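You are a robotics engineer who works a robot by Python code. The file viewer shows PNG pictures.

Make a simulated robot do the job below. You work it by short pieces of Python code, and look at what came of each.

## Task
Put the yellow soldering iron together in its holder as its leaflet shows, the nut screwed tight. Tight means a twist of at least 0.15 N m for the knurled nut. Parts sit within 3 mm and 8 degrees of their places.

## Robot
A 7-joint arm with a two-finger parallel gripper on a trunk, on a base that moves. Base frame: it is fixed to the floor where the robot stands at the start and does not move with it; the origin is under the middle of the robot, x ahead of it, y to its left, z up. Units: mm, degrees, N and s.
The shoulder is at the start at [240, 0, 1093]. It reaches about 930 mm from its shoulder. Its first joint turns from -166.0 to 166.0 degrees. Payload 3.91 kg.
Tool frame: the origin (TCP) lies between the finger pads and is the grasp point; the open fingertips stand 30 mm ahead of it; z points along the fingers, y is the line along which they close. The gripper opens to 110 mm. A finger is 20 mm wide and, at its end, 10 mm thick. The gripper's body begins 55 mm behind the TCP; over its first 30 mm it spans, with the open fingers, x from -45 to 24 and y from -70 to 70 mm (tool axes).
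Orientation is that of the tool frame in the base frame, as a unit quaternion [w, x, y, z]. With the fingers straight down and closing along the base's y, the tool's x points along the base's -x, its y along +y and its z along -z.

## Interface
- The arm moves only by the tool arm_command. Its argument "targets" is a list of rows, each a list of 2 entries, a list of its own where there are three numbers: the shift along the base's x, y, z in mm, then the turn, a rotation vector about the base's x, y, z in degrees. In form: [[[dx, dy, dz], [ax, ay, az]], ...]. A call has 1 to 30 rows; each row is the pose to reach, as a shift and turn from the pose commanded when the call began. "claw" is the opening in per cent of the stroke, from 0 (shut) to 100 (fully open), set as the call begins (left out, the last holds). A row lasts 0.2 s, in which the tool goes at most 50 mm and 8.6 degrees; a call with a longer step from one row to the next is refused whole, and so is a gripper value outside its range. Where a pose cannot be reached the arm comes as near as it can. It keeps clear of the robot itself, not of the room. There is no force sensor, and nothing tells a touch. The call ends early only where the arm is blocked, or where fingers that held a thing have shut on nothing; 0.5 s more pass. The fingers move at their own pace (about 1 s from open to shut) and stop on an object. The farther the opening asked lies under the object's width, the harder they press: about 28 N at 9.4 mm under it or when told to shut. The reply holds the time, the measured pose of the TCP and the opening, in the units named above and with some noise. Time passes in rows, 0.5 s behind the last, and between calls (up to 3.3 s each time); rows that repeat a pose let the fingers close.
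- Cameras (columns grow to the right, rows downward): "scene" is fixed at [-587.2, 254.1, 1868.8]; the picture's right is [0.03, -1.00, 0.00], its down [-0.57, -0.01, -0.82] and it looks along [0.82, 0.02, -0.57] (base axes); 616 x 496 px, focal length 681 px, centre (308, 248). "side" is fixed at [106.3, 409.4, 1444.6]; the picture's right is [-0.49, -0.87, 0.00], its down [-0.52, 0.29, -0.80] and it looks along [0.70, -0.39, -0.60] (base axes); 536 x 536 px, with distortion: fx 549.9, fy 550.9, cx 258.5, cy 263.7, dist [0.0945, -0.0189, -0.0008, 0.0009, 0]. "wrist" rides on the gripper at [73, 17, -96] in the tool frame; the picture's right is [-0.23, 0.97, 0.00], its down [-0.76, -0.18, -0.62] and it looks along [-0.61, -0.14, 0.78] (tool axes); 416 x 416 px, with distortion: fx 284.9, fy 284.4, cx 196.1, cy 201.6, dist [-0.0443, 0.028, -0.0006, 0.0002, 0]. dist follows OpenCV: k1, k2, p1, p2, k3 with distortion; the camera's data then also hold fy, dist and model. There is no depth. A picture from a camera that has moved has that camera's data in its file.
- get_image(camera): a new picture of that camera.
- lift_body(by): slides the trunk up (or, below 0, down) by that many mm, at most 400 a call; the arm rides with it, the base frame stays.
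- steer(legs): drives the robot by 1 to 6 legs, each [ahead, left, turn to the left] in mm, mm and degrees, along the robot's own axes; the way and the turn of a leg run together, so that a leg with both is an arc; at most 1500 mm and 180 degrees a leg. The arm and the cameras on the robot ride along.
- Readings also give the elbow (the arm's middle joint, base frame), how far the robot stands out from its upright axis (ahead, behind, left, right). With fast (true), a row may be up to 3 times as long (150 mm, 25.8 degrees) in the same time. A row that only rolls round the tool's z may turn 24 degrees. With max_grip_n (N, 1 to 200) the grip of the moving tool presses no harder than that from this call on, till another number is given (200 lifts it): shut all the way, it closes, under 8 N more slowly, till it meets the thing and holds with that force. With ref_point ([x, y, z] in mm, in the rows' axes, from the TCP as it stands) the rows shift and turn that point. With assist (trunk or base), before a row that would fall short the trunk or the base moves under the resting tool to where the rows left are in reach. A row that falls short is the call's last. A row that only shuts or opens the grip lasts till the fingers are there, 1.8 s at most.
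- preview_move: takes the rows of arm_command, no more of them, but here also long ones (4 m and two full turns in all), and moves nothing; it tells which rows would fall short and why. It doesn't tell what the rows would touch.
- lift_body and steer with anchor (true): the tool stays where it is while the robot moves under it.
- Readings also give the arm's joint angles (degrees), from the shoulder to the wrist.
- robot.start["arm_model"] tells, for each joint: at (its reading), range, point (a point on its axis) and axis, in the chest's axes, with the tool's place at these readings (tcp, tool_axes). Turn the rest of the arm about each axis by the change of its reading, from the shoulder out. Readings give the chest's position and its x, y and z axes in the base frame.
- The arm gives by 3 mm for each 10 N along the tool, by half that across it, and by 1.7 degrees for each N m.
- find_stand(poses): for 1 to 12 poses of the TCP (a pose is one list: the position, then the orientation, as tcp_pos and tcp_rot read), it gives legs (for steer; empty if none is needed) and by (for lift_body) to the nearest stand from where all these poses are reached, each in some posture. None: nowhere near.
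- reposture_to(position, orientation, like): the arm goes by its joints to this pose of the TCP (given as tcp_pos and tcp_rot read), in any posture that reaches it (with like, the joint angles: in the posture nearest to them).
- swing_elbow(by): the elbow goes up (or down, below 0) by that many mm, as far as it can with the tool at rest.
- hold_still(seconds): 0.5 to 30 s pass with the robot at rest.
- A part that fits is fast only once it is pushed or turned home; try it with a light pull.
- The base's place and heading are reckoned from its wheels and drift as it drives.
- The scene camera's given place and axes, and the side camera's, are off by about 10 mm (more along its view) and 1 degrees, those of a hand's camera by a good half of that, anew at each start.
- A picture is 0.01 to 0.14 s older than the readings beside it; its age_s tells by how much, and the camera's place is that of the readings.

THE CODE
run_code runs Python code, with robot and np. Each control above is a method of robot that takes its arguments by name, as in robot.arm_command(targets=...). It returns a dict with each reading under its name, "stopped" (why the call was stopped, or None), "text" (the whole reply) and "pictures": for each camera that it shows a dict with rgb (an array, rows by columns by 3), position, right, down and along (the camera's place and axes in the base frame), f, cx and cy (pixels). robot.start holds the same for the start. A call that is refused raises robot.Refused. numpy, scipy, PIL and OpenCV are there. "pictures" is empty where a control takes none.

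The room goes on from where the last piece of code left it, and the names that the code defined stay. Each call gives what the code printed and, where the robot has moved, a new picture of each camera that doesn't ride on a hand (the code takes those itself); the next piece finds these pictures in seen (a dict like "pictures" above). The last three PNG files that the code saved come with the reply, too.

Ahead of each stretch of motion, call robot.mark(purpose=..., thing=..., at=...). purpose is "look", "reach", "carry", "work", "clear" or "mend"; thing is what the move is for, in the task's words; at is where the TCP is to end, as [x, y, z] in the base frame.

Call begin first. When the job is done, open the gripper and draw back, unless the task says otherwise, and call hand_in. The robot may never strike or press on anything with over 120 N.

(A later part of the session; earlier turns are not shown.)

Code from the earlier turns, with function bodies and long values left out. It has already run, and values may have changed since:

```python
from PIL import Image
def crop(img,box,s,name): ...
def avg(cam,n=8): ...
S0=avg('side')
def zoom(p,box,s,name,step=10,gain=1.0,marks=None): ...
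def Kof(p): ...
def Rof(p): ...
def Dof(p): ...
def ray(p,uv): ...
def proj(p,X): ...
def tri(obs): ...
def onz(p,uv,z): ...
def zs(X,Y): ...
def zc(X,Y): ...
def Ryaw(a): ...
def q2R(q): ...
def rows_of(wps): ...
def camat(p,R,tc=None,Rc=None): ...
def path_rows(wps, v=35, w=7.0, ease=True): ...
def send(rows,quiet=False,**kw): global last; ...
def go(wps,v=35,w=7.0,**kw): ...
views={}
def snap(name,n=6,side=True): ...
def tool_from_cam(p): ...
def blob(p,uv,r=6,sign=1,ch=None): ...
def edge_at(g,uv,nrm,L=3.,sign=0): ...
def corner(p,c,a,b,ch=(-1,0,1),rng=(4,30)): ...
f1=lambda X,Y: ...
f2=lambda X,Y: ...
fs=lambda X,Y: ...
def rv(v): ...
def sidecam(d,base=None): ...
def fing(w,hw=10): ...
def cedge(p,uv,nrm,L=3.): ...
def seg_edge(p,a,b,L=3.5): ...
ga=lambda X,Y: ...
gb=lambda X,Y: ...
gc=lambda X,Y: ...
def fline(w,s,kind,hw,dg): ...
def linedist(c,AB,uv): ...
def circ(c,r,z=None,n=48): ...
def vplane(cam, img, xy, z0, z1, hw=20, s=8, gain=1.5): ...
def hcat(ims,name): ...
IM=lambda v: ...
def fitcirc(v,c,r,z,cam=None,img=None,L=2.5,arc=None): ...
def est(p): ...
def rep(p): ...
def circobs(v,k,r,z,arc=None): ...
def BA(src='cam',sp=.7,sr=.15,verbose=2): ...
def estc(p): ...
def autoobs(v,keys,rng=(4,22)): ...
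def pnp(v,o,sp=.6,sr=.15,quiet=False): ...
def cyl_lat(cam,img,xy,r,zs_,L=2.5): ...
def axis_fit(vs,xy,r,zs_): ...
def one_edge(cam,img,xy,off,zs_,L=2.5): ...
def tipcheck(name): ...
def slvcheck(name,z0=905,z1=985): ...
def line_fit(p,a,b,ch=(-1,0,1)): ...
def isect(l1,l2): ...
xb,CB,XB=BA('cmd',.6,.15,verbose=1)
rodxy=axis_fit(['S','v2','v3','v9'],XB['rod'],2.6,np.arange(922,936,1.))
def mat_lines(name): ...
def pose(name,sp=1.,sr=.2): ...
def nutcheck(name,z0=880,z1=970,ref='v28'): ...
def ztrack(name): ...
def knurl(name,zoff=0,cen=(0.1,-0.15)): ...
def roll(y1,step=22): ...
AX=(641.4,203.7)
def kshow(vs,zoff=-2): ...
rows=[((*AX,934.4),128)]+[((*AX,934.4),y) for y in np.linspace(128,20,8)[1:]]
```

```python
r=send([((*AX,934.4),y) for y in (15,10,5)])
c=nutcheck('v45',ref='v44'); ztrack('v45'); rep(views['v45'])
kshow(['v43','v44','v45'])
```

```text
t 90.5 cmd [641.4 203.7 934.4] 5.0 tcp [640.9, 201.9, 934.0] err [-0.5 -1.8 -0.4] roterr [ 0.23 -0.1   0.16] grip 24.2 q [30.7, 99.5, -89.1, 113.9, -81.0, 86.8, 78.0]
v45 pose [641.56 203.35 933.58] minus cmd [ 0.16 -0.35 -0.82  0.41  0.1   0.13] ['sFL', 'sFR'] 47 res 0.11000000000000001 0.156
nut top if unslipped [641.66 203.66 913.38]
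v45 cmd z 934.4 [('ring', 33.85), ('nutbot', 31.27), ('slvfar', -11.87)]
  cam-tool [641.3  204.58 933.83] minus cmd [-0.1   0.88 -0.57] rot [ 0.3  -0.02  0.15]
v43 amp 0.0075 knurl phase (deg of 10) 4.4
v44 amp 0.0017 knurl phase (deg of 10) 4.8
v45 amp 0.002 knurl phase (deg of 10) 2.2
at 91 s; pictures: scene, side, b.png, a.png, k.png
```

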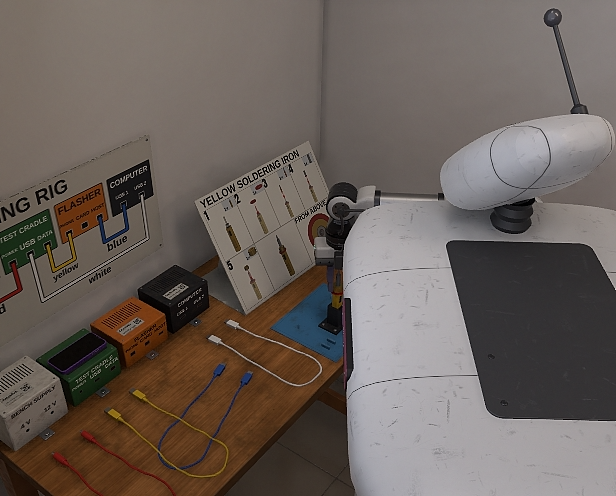

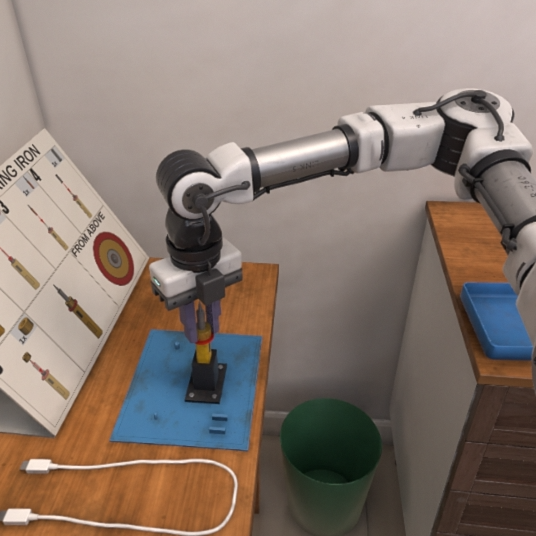

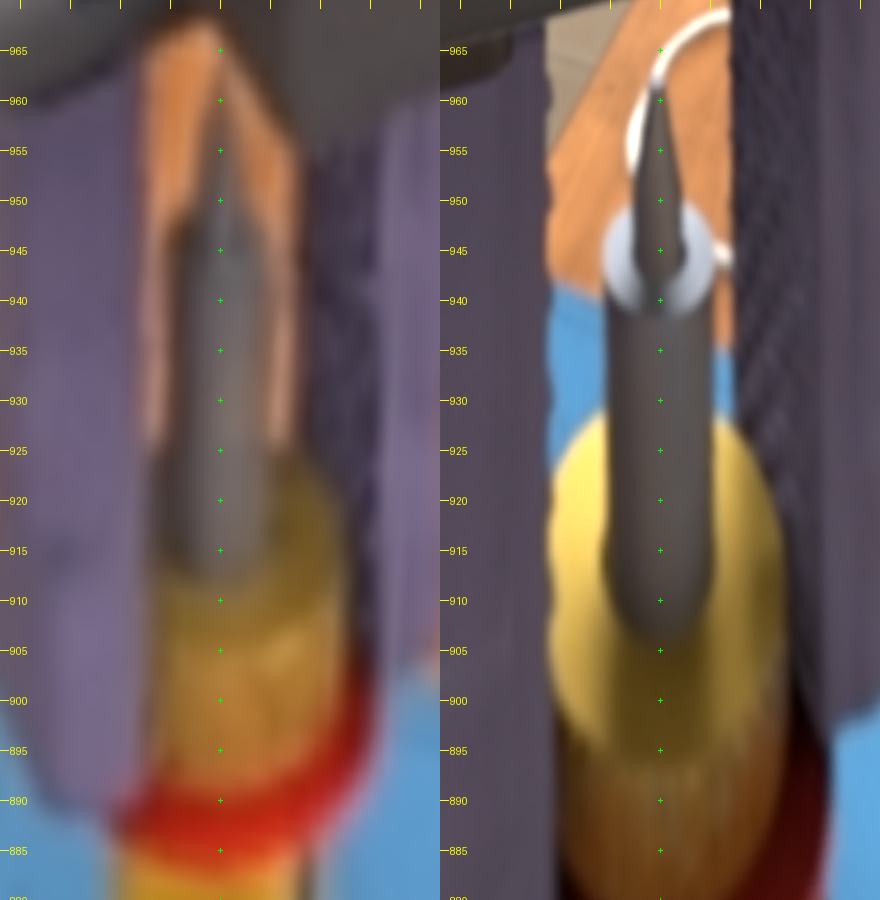

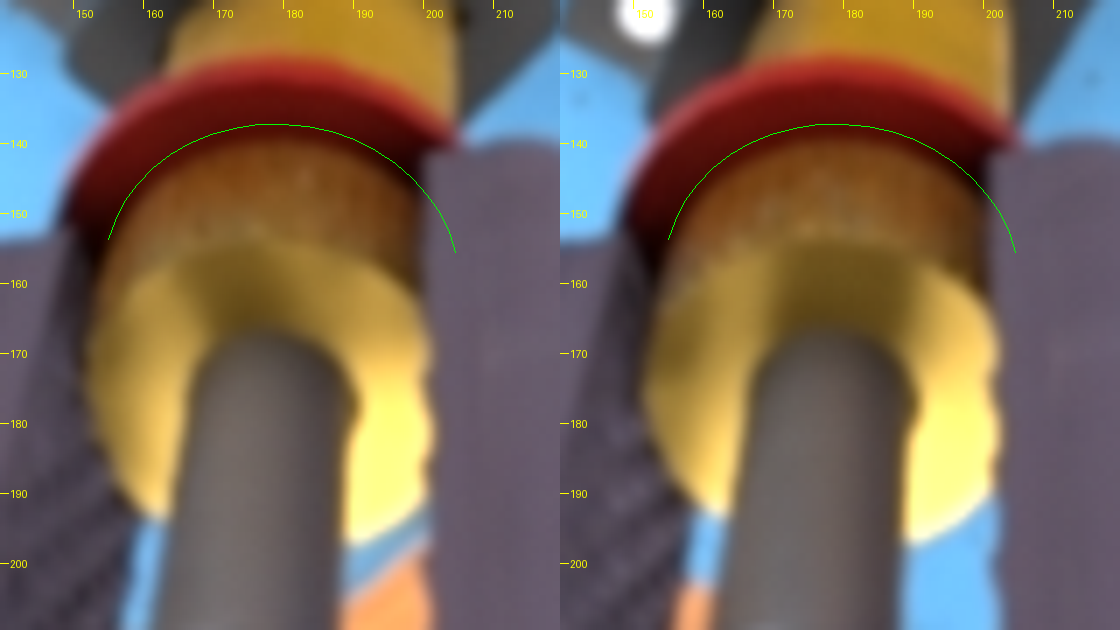

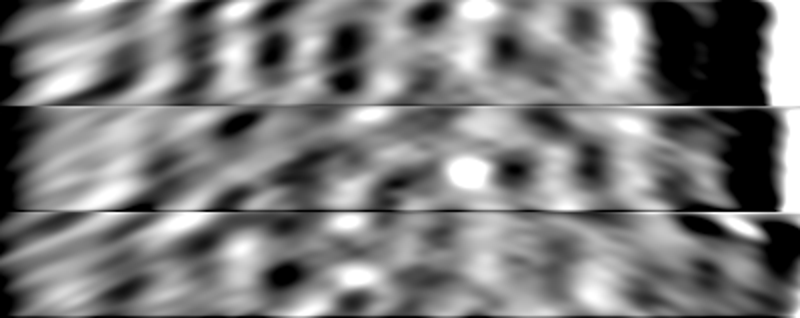

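```python
r=send([((*AX,934.4),y) for y in (4.5,3.5,1,-3,-7,-11,-15)],claw=0,max_grip_n=24)
c=nutcheck('v46',ref='v45'); ztrack('v46'); rep(views['v46'])
kshow(['v44','v45','v46'])
```

```text
t 92.7 cmd [641.4 203.7 934.4] -15.0 tcp [640.9, 201.5, 934.3] err [-0.5 -2.2 -0.1] roterr [0.24 0.08 0.07] grip 22.9 q [30.7, 100.9, -89.9, 113.9, -80.0, 85.5, 97.8]
v46 pose [641.26 203.1  934.15] minus cmd [-0.14 -0.6  -0.25  0.33  0.    0.08] ['sFL', 'sFR'] 47 res 0.11000000000000001 0.15
nut top if unslipped [641.44 203.32 913.95]
v46 cmd z 934.4 [('ring', 33.6), ('nutbot', 31.85), ('slvfar', -11.29)]
  cam-tool [640.83 203.77 934.12] minus cmd [-0.57  0.07 -0.28] rot [0.42 0.14 0.04]
v44 amp 0.0017 knurl phase (deg of 10) 4.8
v45 amp 0.002 knurl phase (deg of 10) 2.2
v46 amp 0.0017 knurl phase (deg of 10) 5.0
at 93 s; pictures: scene, side, b.png, a.png, k.png
```

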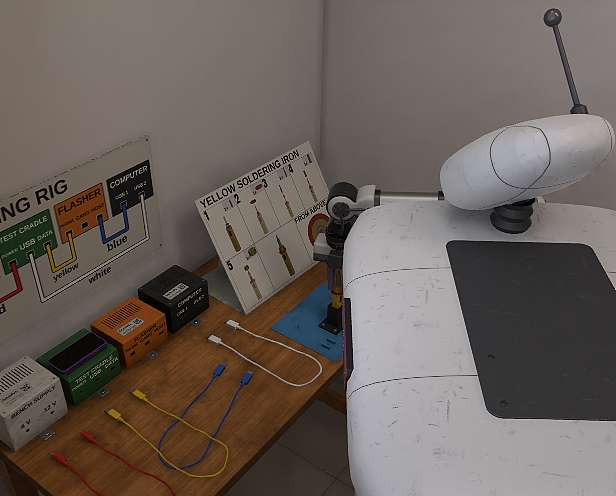

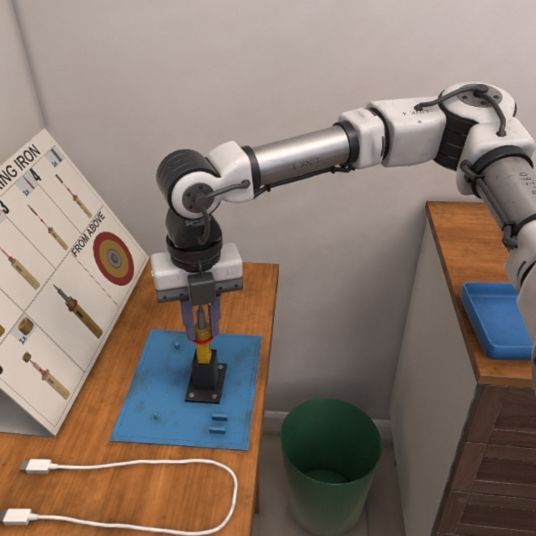

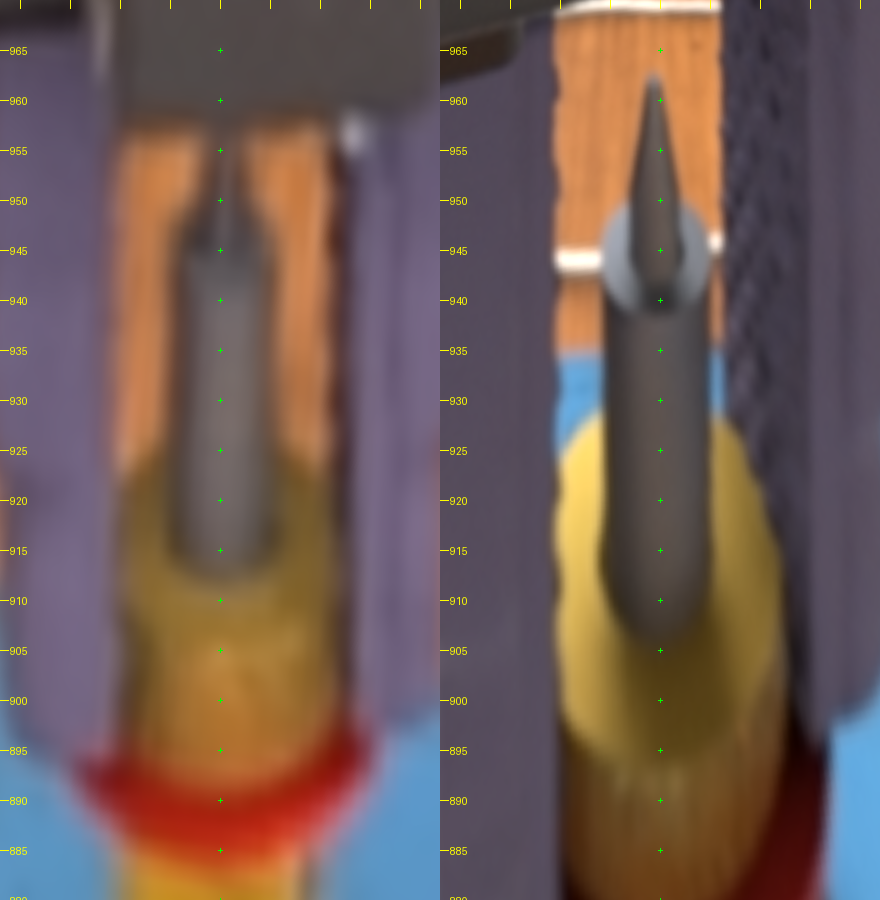

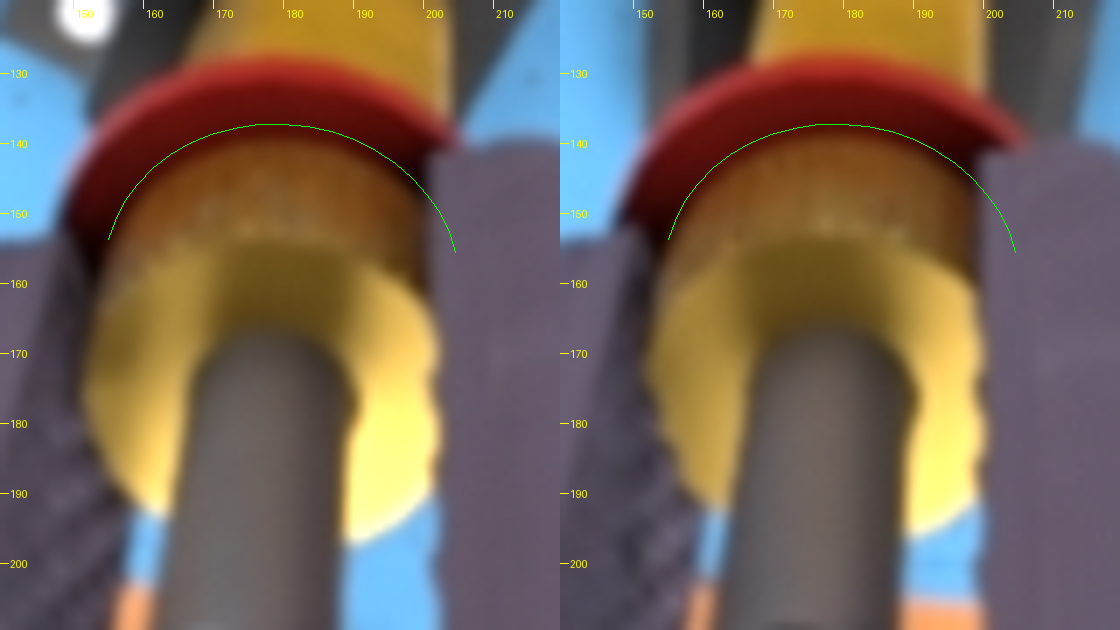

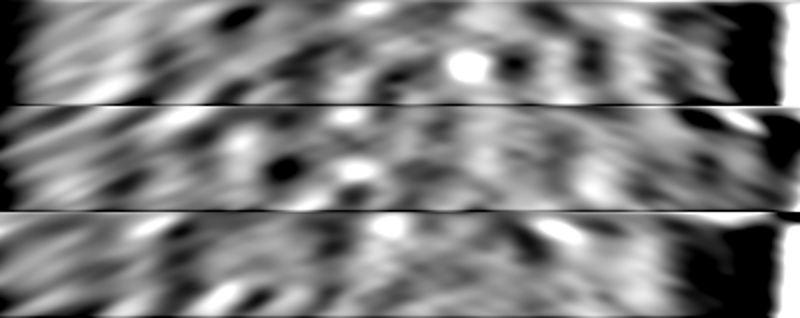

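```python
def xcorr(a,b):
    A=knurl(a,-2)[0][8:46]; B=knurl(b,-2)[0][8:46]; out=[]
    for s in range(-20,121,2):
        x=A[:,max(60,60+s):min(330,330+s)]; y=B[:,max(60,60+s)-s:min(330,330+s)-s]
        out.append((s/4,np.corrcoef(x.ravel(),y.ravel())[0,1]))
    out=np.array(out); i=np.argsort(-out[:,1])[:4]; print(a,b,'best shifts',out[i].round(2).tolist(),'at 0:',out[10,1].round(2))
for a,b in (('v42','v43'),('v44','v45'),('v45','v46')): xcorr(a,b)
robot.mark(purpose='work',thing='knurled nut',at=[641.4,203.7,934.5])
r=send([((*AX,937.4),-15)])
c=nutcheck('v47',ref='v46'); ztrack('v47'); rep(views['v47'])
```

```text
v42 v43 best shifts [[0.0, 0.91], [-0.5, 0.89], [0.5, 0.84], [-1.0, 0.78]] at 0: 0.91
v44 v45 best shifts [[14.5, 0.26], [15.0, 0.26], [14.0, 0.25], [15.5, 0.25]] at 0: 0.05
v45 v46 best shifts [[13.0, 0.46], [12.5, 0.45], [13.5, 0.45], [12.0, 0.41]] at 0: 0.06
t 93.3 cmd [641.4 203.7 937.4] -15.0 tcp [642.4, 202.5, 937.2] err [ 1.  -1.2 -0.2] roterr [0.13 0.1  0.07] grip 22.8 q [30.7, 101.1, -89.7, 113.8, -79.7, 85.7, 97.8]
v47 pose [641.23 203.17 936.11] minus cmd [-0.17 -0.53 -1.29  0.29  0.04  0.1 ] ['sFL', 'sFR'] 48 res 0.08000000000000002 0.165
nut top if unslipped [641.4  203.38 915.91]
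v47 cmd z 937.4 [('ring', 34.92), ('nutbot', 31.85), ('slvfar', -10.5)]
  cam-tool [641.45 203.29 937.24] minus cmd [ 0.05 -0.41 -0.16] rot [ 0.25  0.16 -0.05]
at 93 s; pictures: scene, side, b.png, a.png
```

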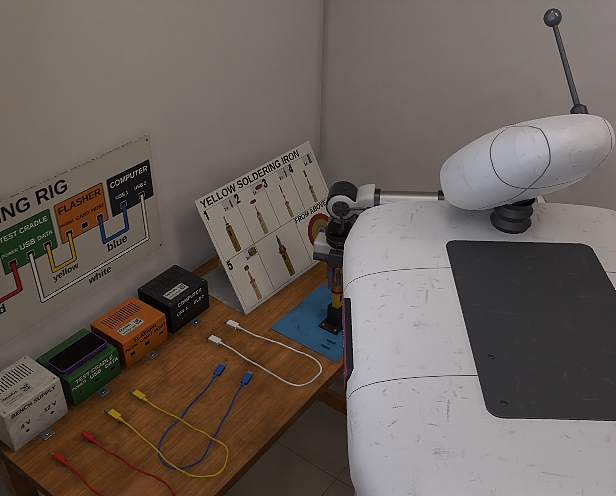

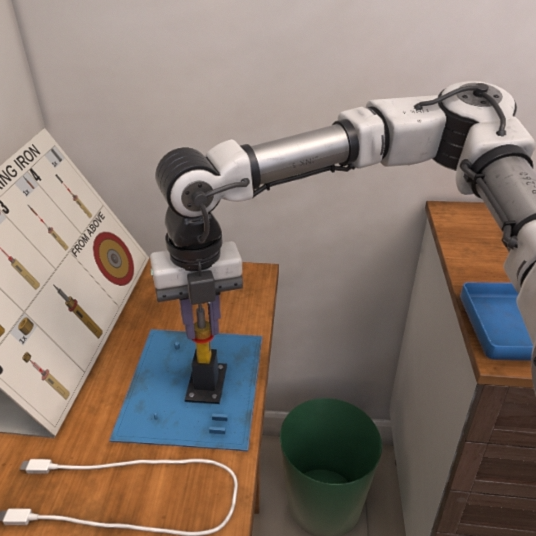

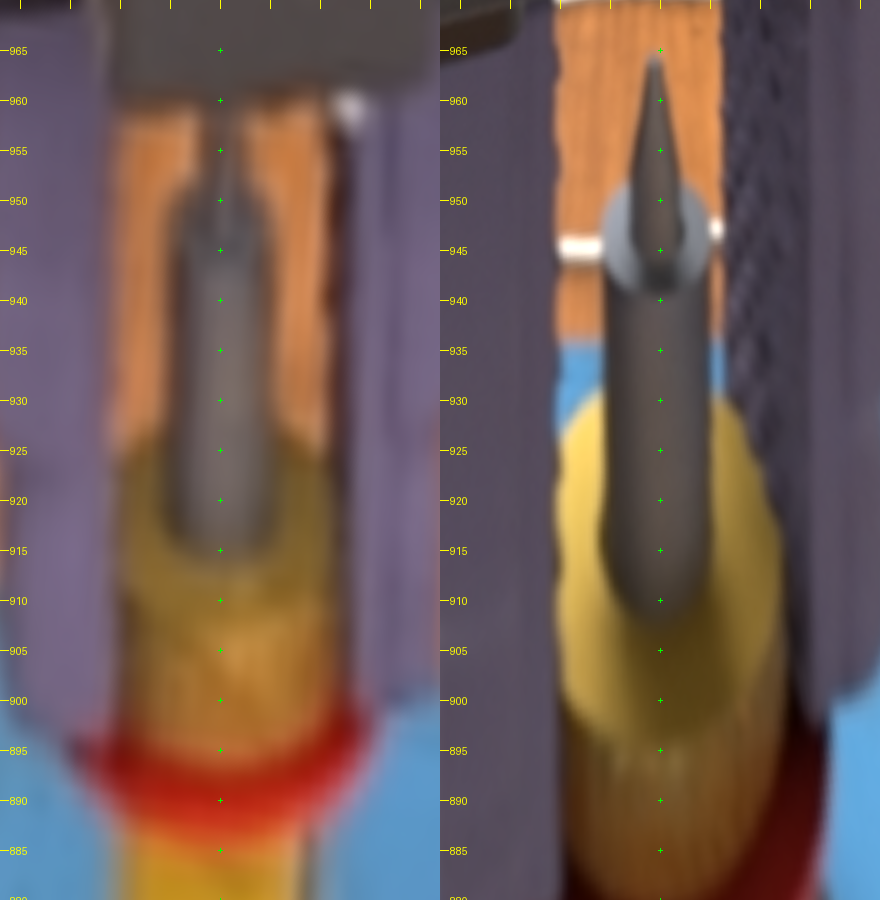

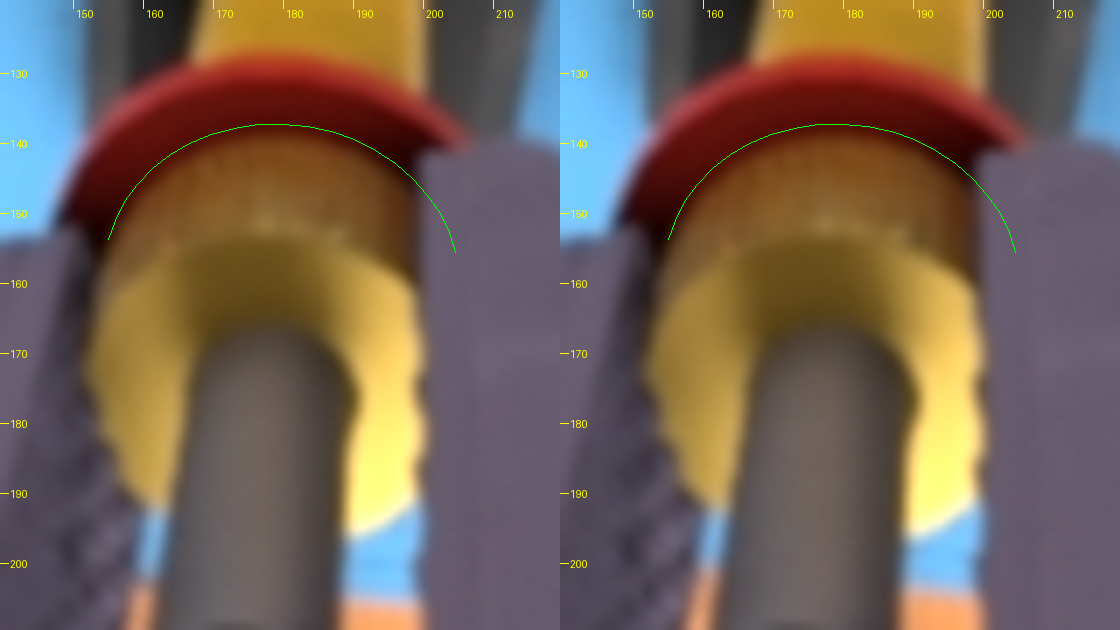

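```python
robot.mark(purpose='work',thing='soldering iron',at=[641.4,203.7,933.6])
r=send([((*AX,935),-15),((*AX,932.8),-15)])
p=snap('v48',n=6); pose('v48')
robot.mark(purpose='clear',thing='knurled nut',at=[600,170,1070])
r=send([((*AX,934),-15)],claw=45)
r=go([((*AX,1000),-15),((600,170,1070),-15)],v=30,claw=100)
SF=avg('side',10)
hcat([vplane(CB['S'],im,rodxy,845,975,hw=24,s=8) for im in (S0['rgb'],views['v25']['side']['rgb'],SF['rgb'])],'b.png')
zoom(SF,(30,260,280,470),4,'a.png',step=20)
```

```text
t 93.8 cmd [641.4 203.7 932.8] -15.0 tcp [640.8, 204.1, 935.5] err [-0.6  0.4  2.7] roterr [ 0.11 -0.01  0.07] grip 22.8 q [30.6, 100.9, -90.0, 113.8, -79.9, 85.5, 97.8]
v48 pose [641.2  203.23 934.07] minus cmd [-0.2  -0.47  1.27  0.23 -0.02  0.09] ['sFL', 'sFR'] 45 res 0.1 0.153
t 94.7 cmd [641.4 203.7 934. ] -15.0 tcp [641.0, 202.9, 933.3] err [-0.4 -0.8 -0.7] roterr [ 0.11 -0.01  0.07] grip 49.4 q [30.7, 100.9, -90.1, 113.9, -80.1, 85.4, 97.8]
t 96.5 cmd [ 600.  170. 1070.] -15.0 tcp [600.1, 170.0, 1069.9] err [ 0.1  0.  -0.1] roterr [ 0.31 -0.27  0.05] grip 109.9 q [38.3, 109.7, -72.4, 116.8, -64.6, 95.6, 97.9]
at 97 s; pictures: scene, side, b.png, a.png
```

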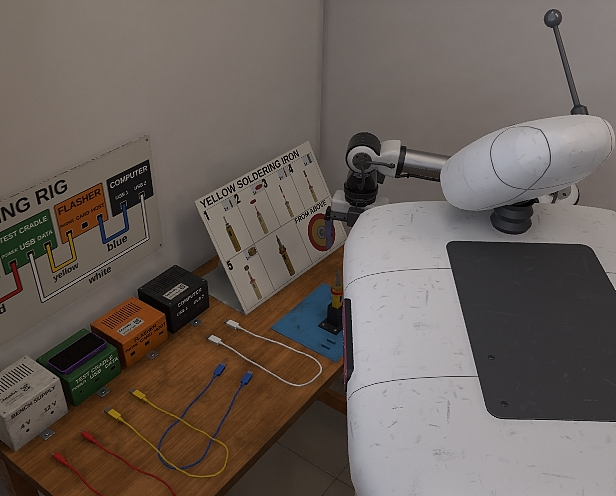

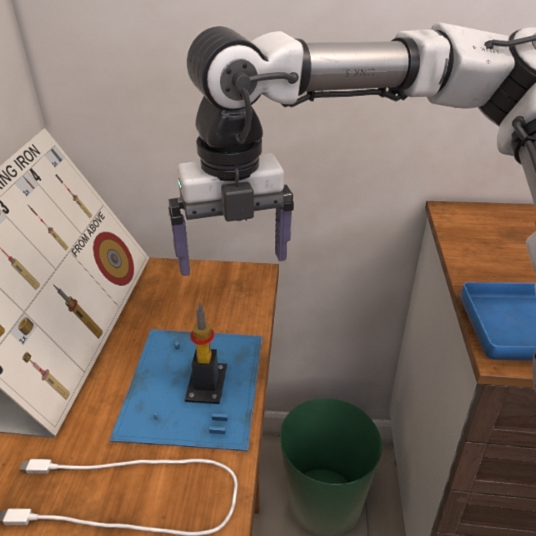

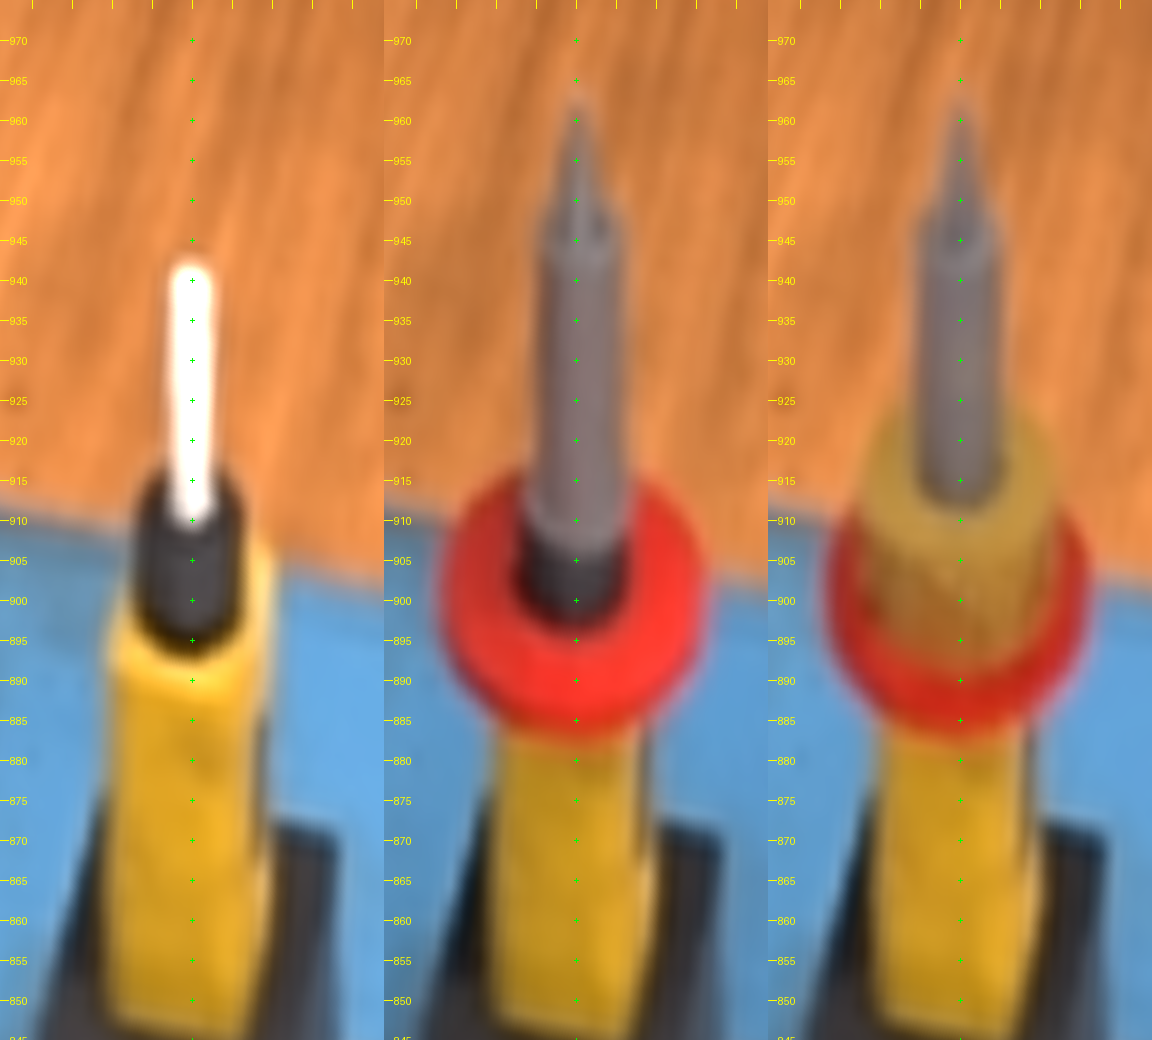

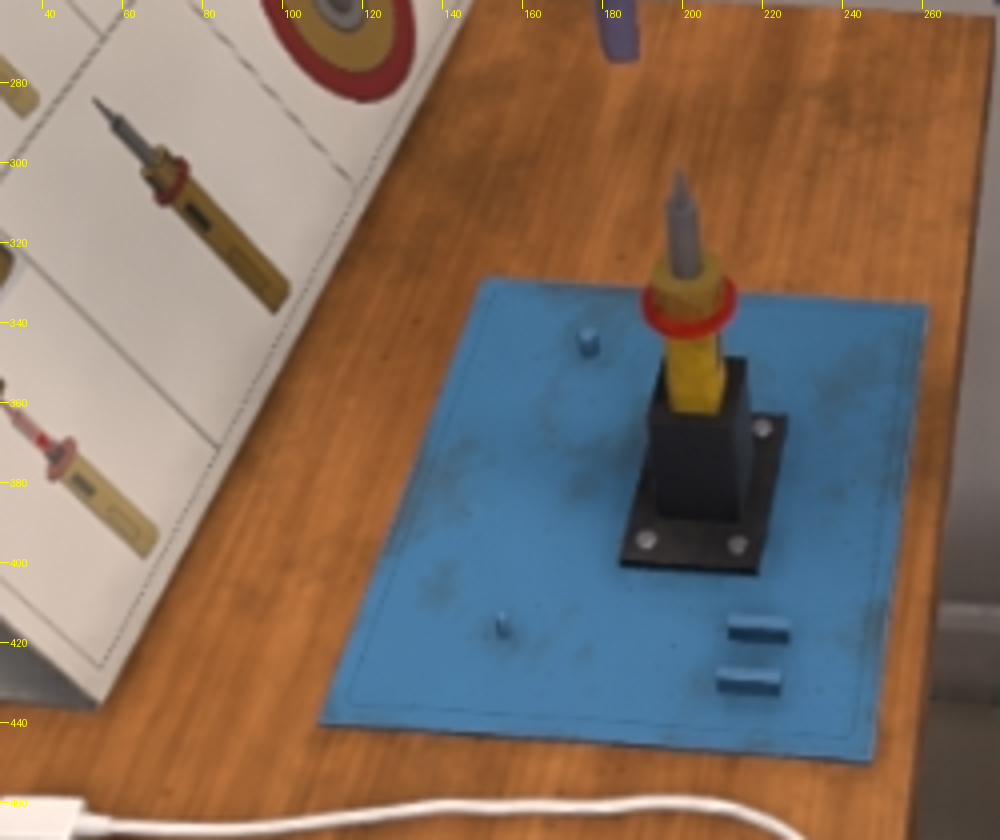

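Request:
hand_in()

```text
Handed in.
```

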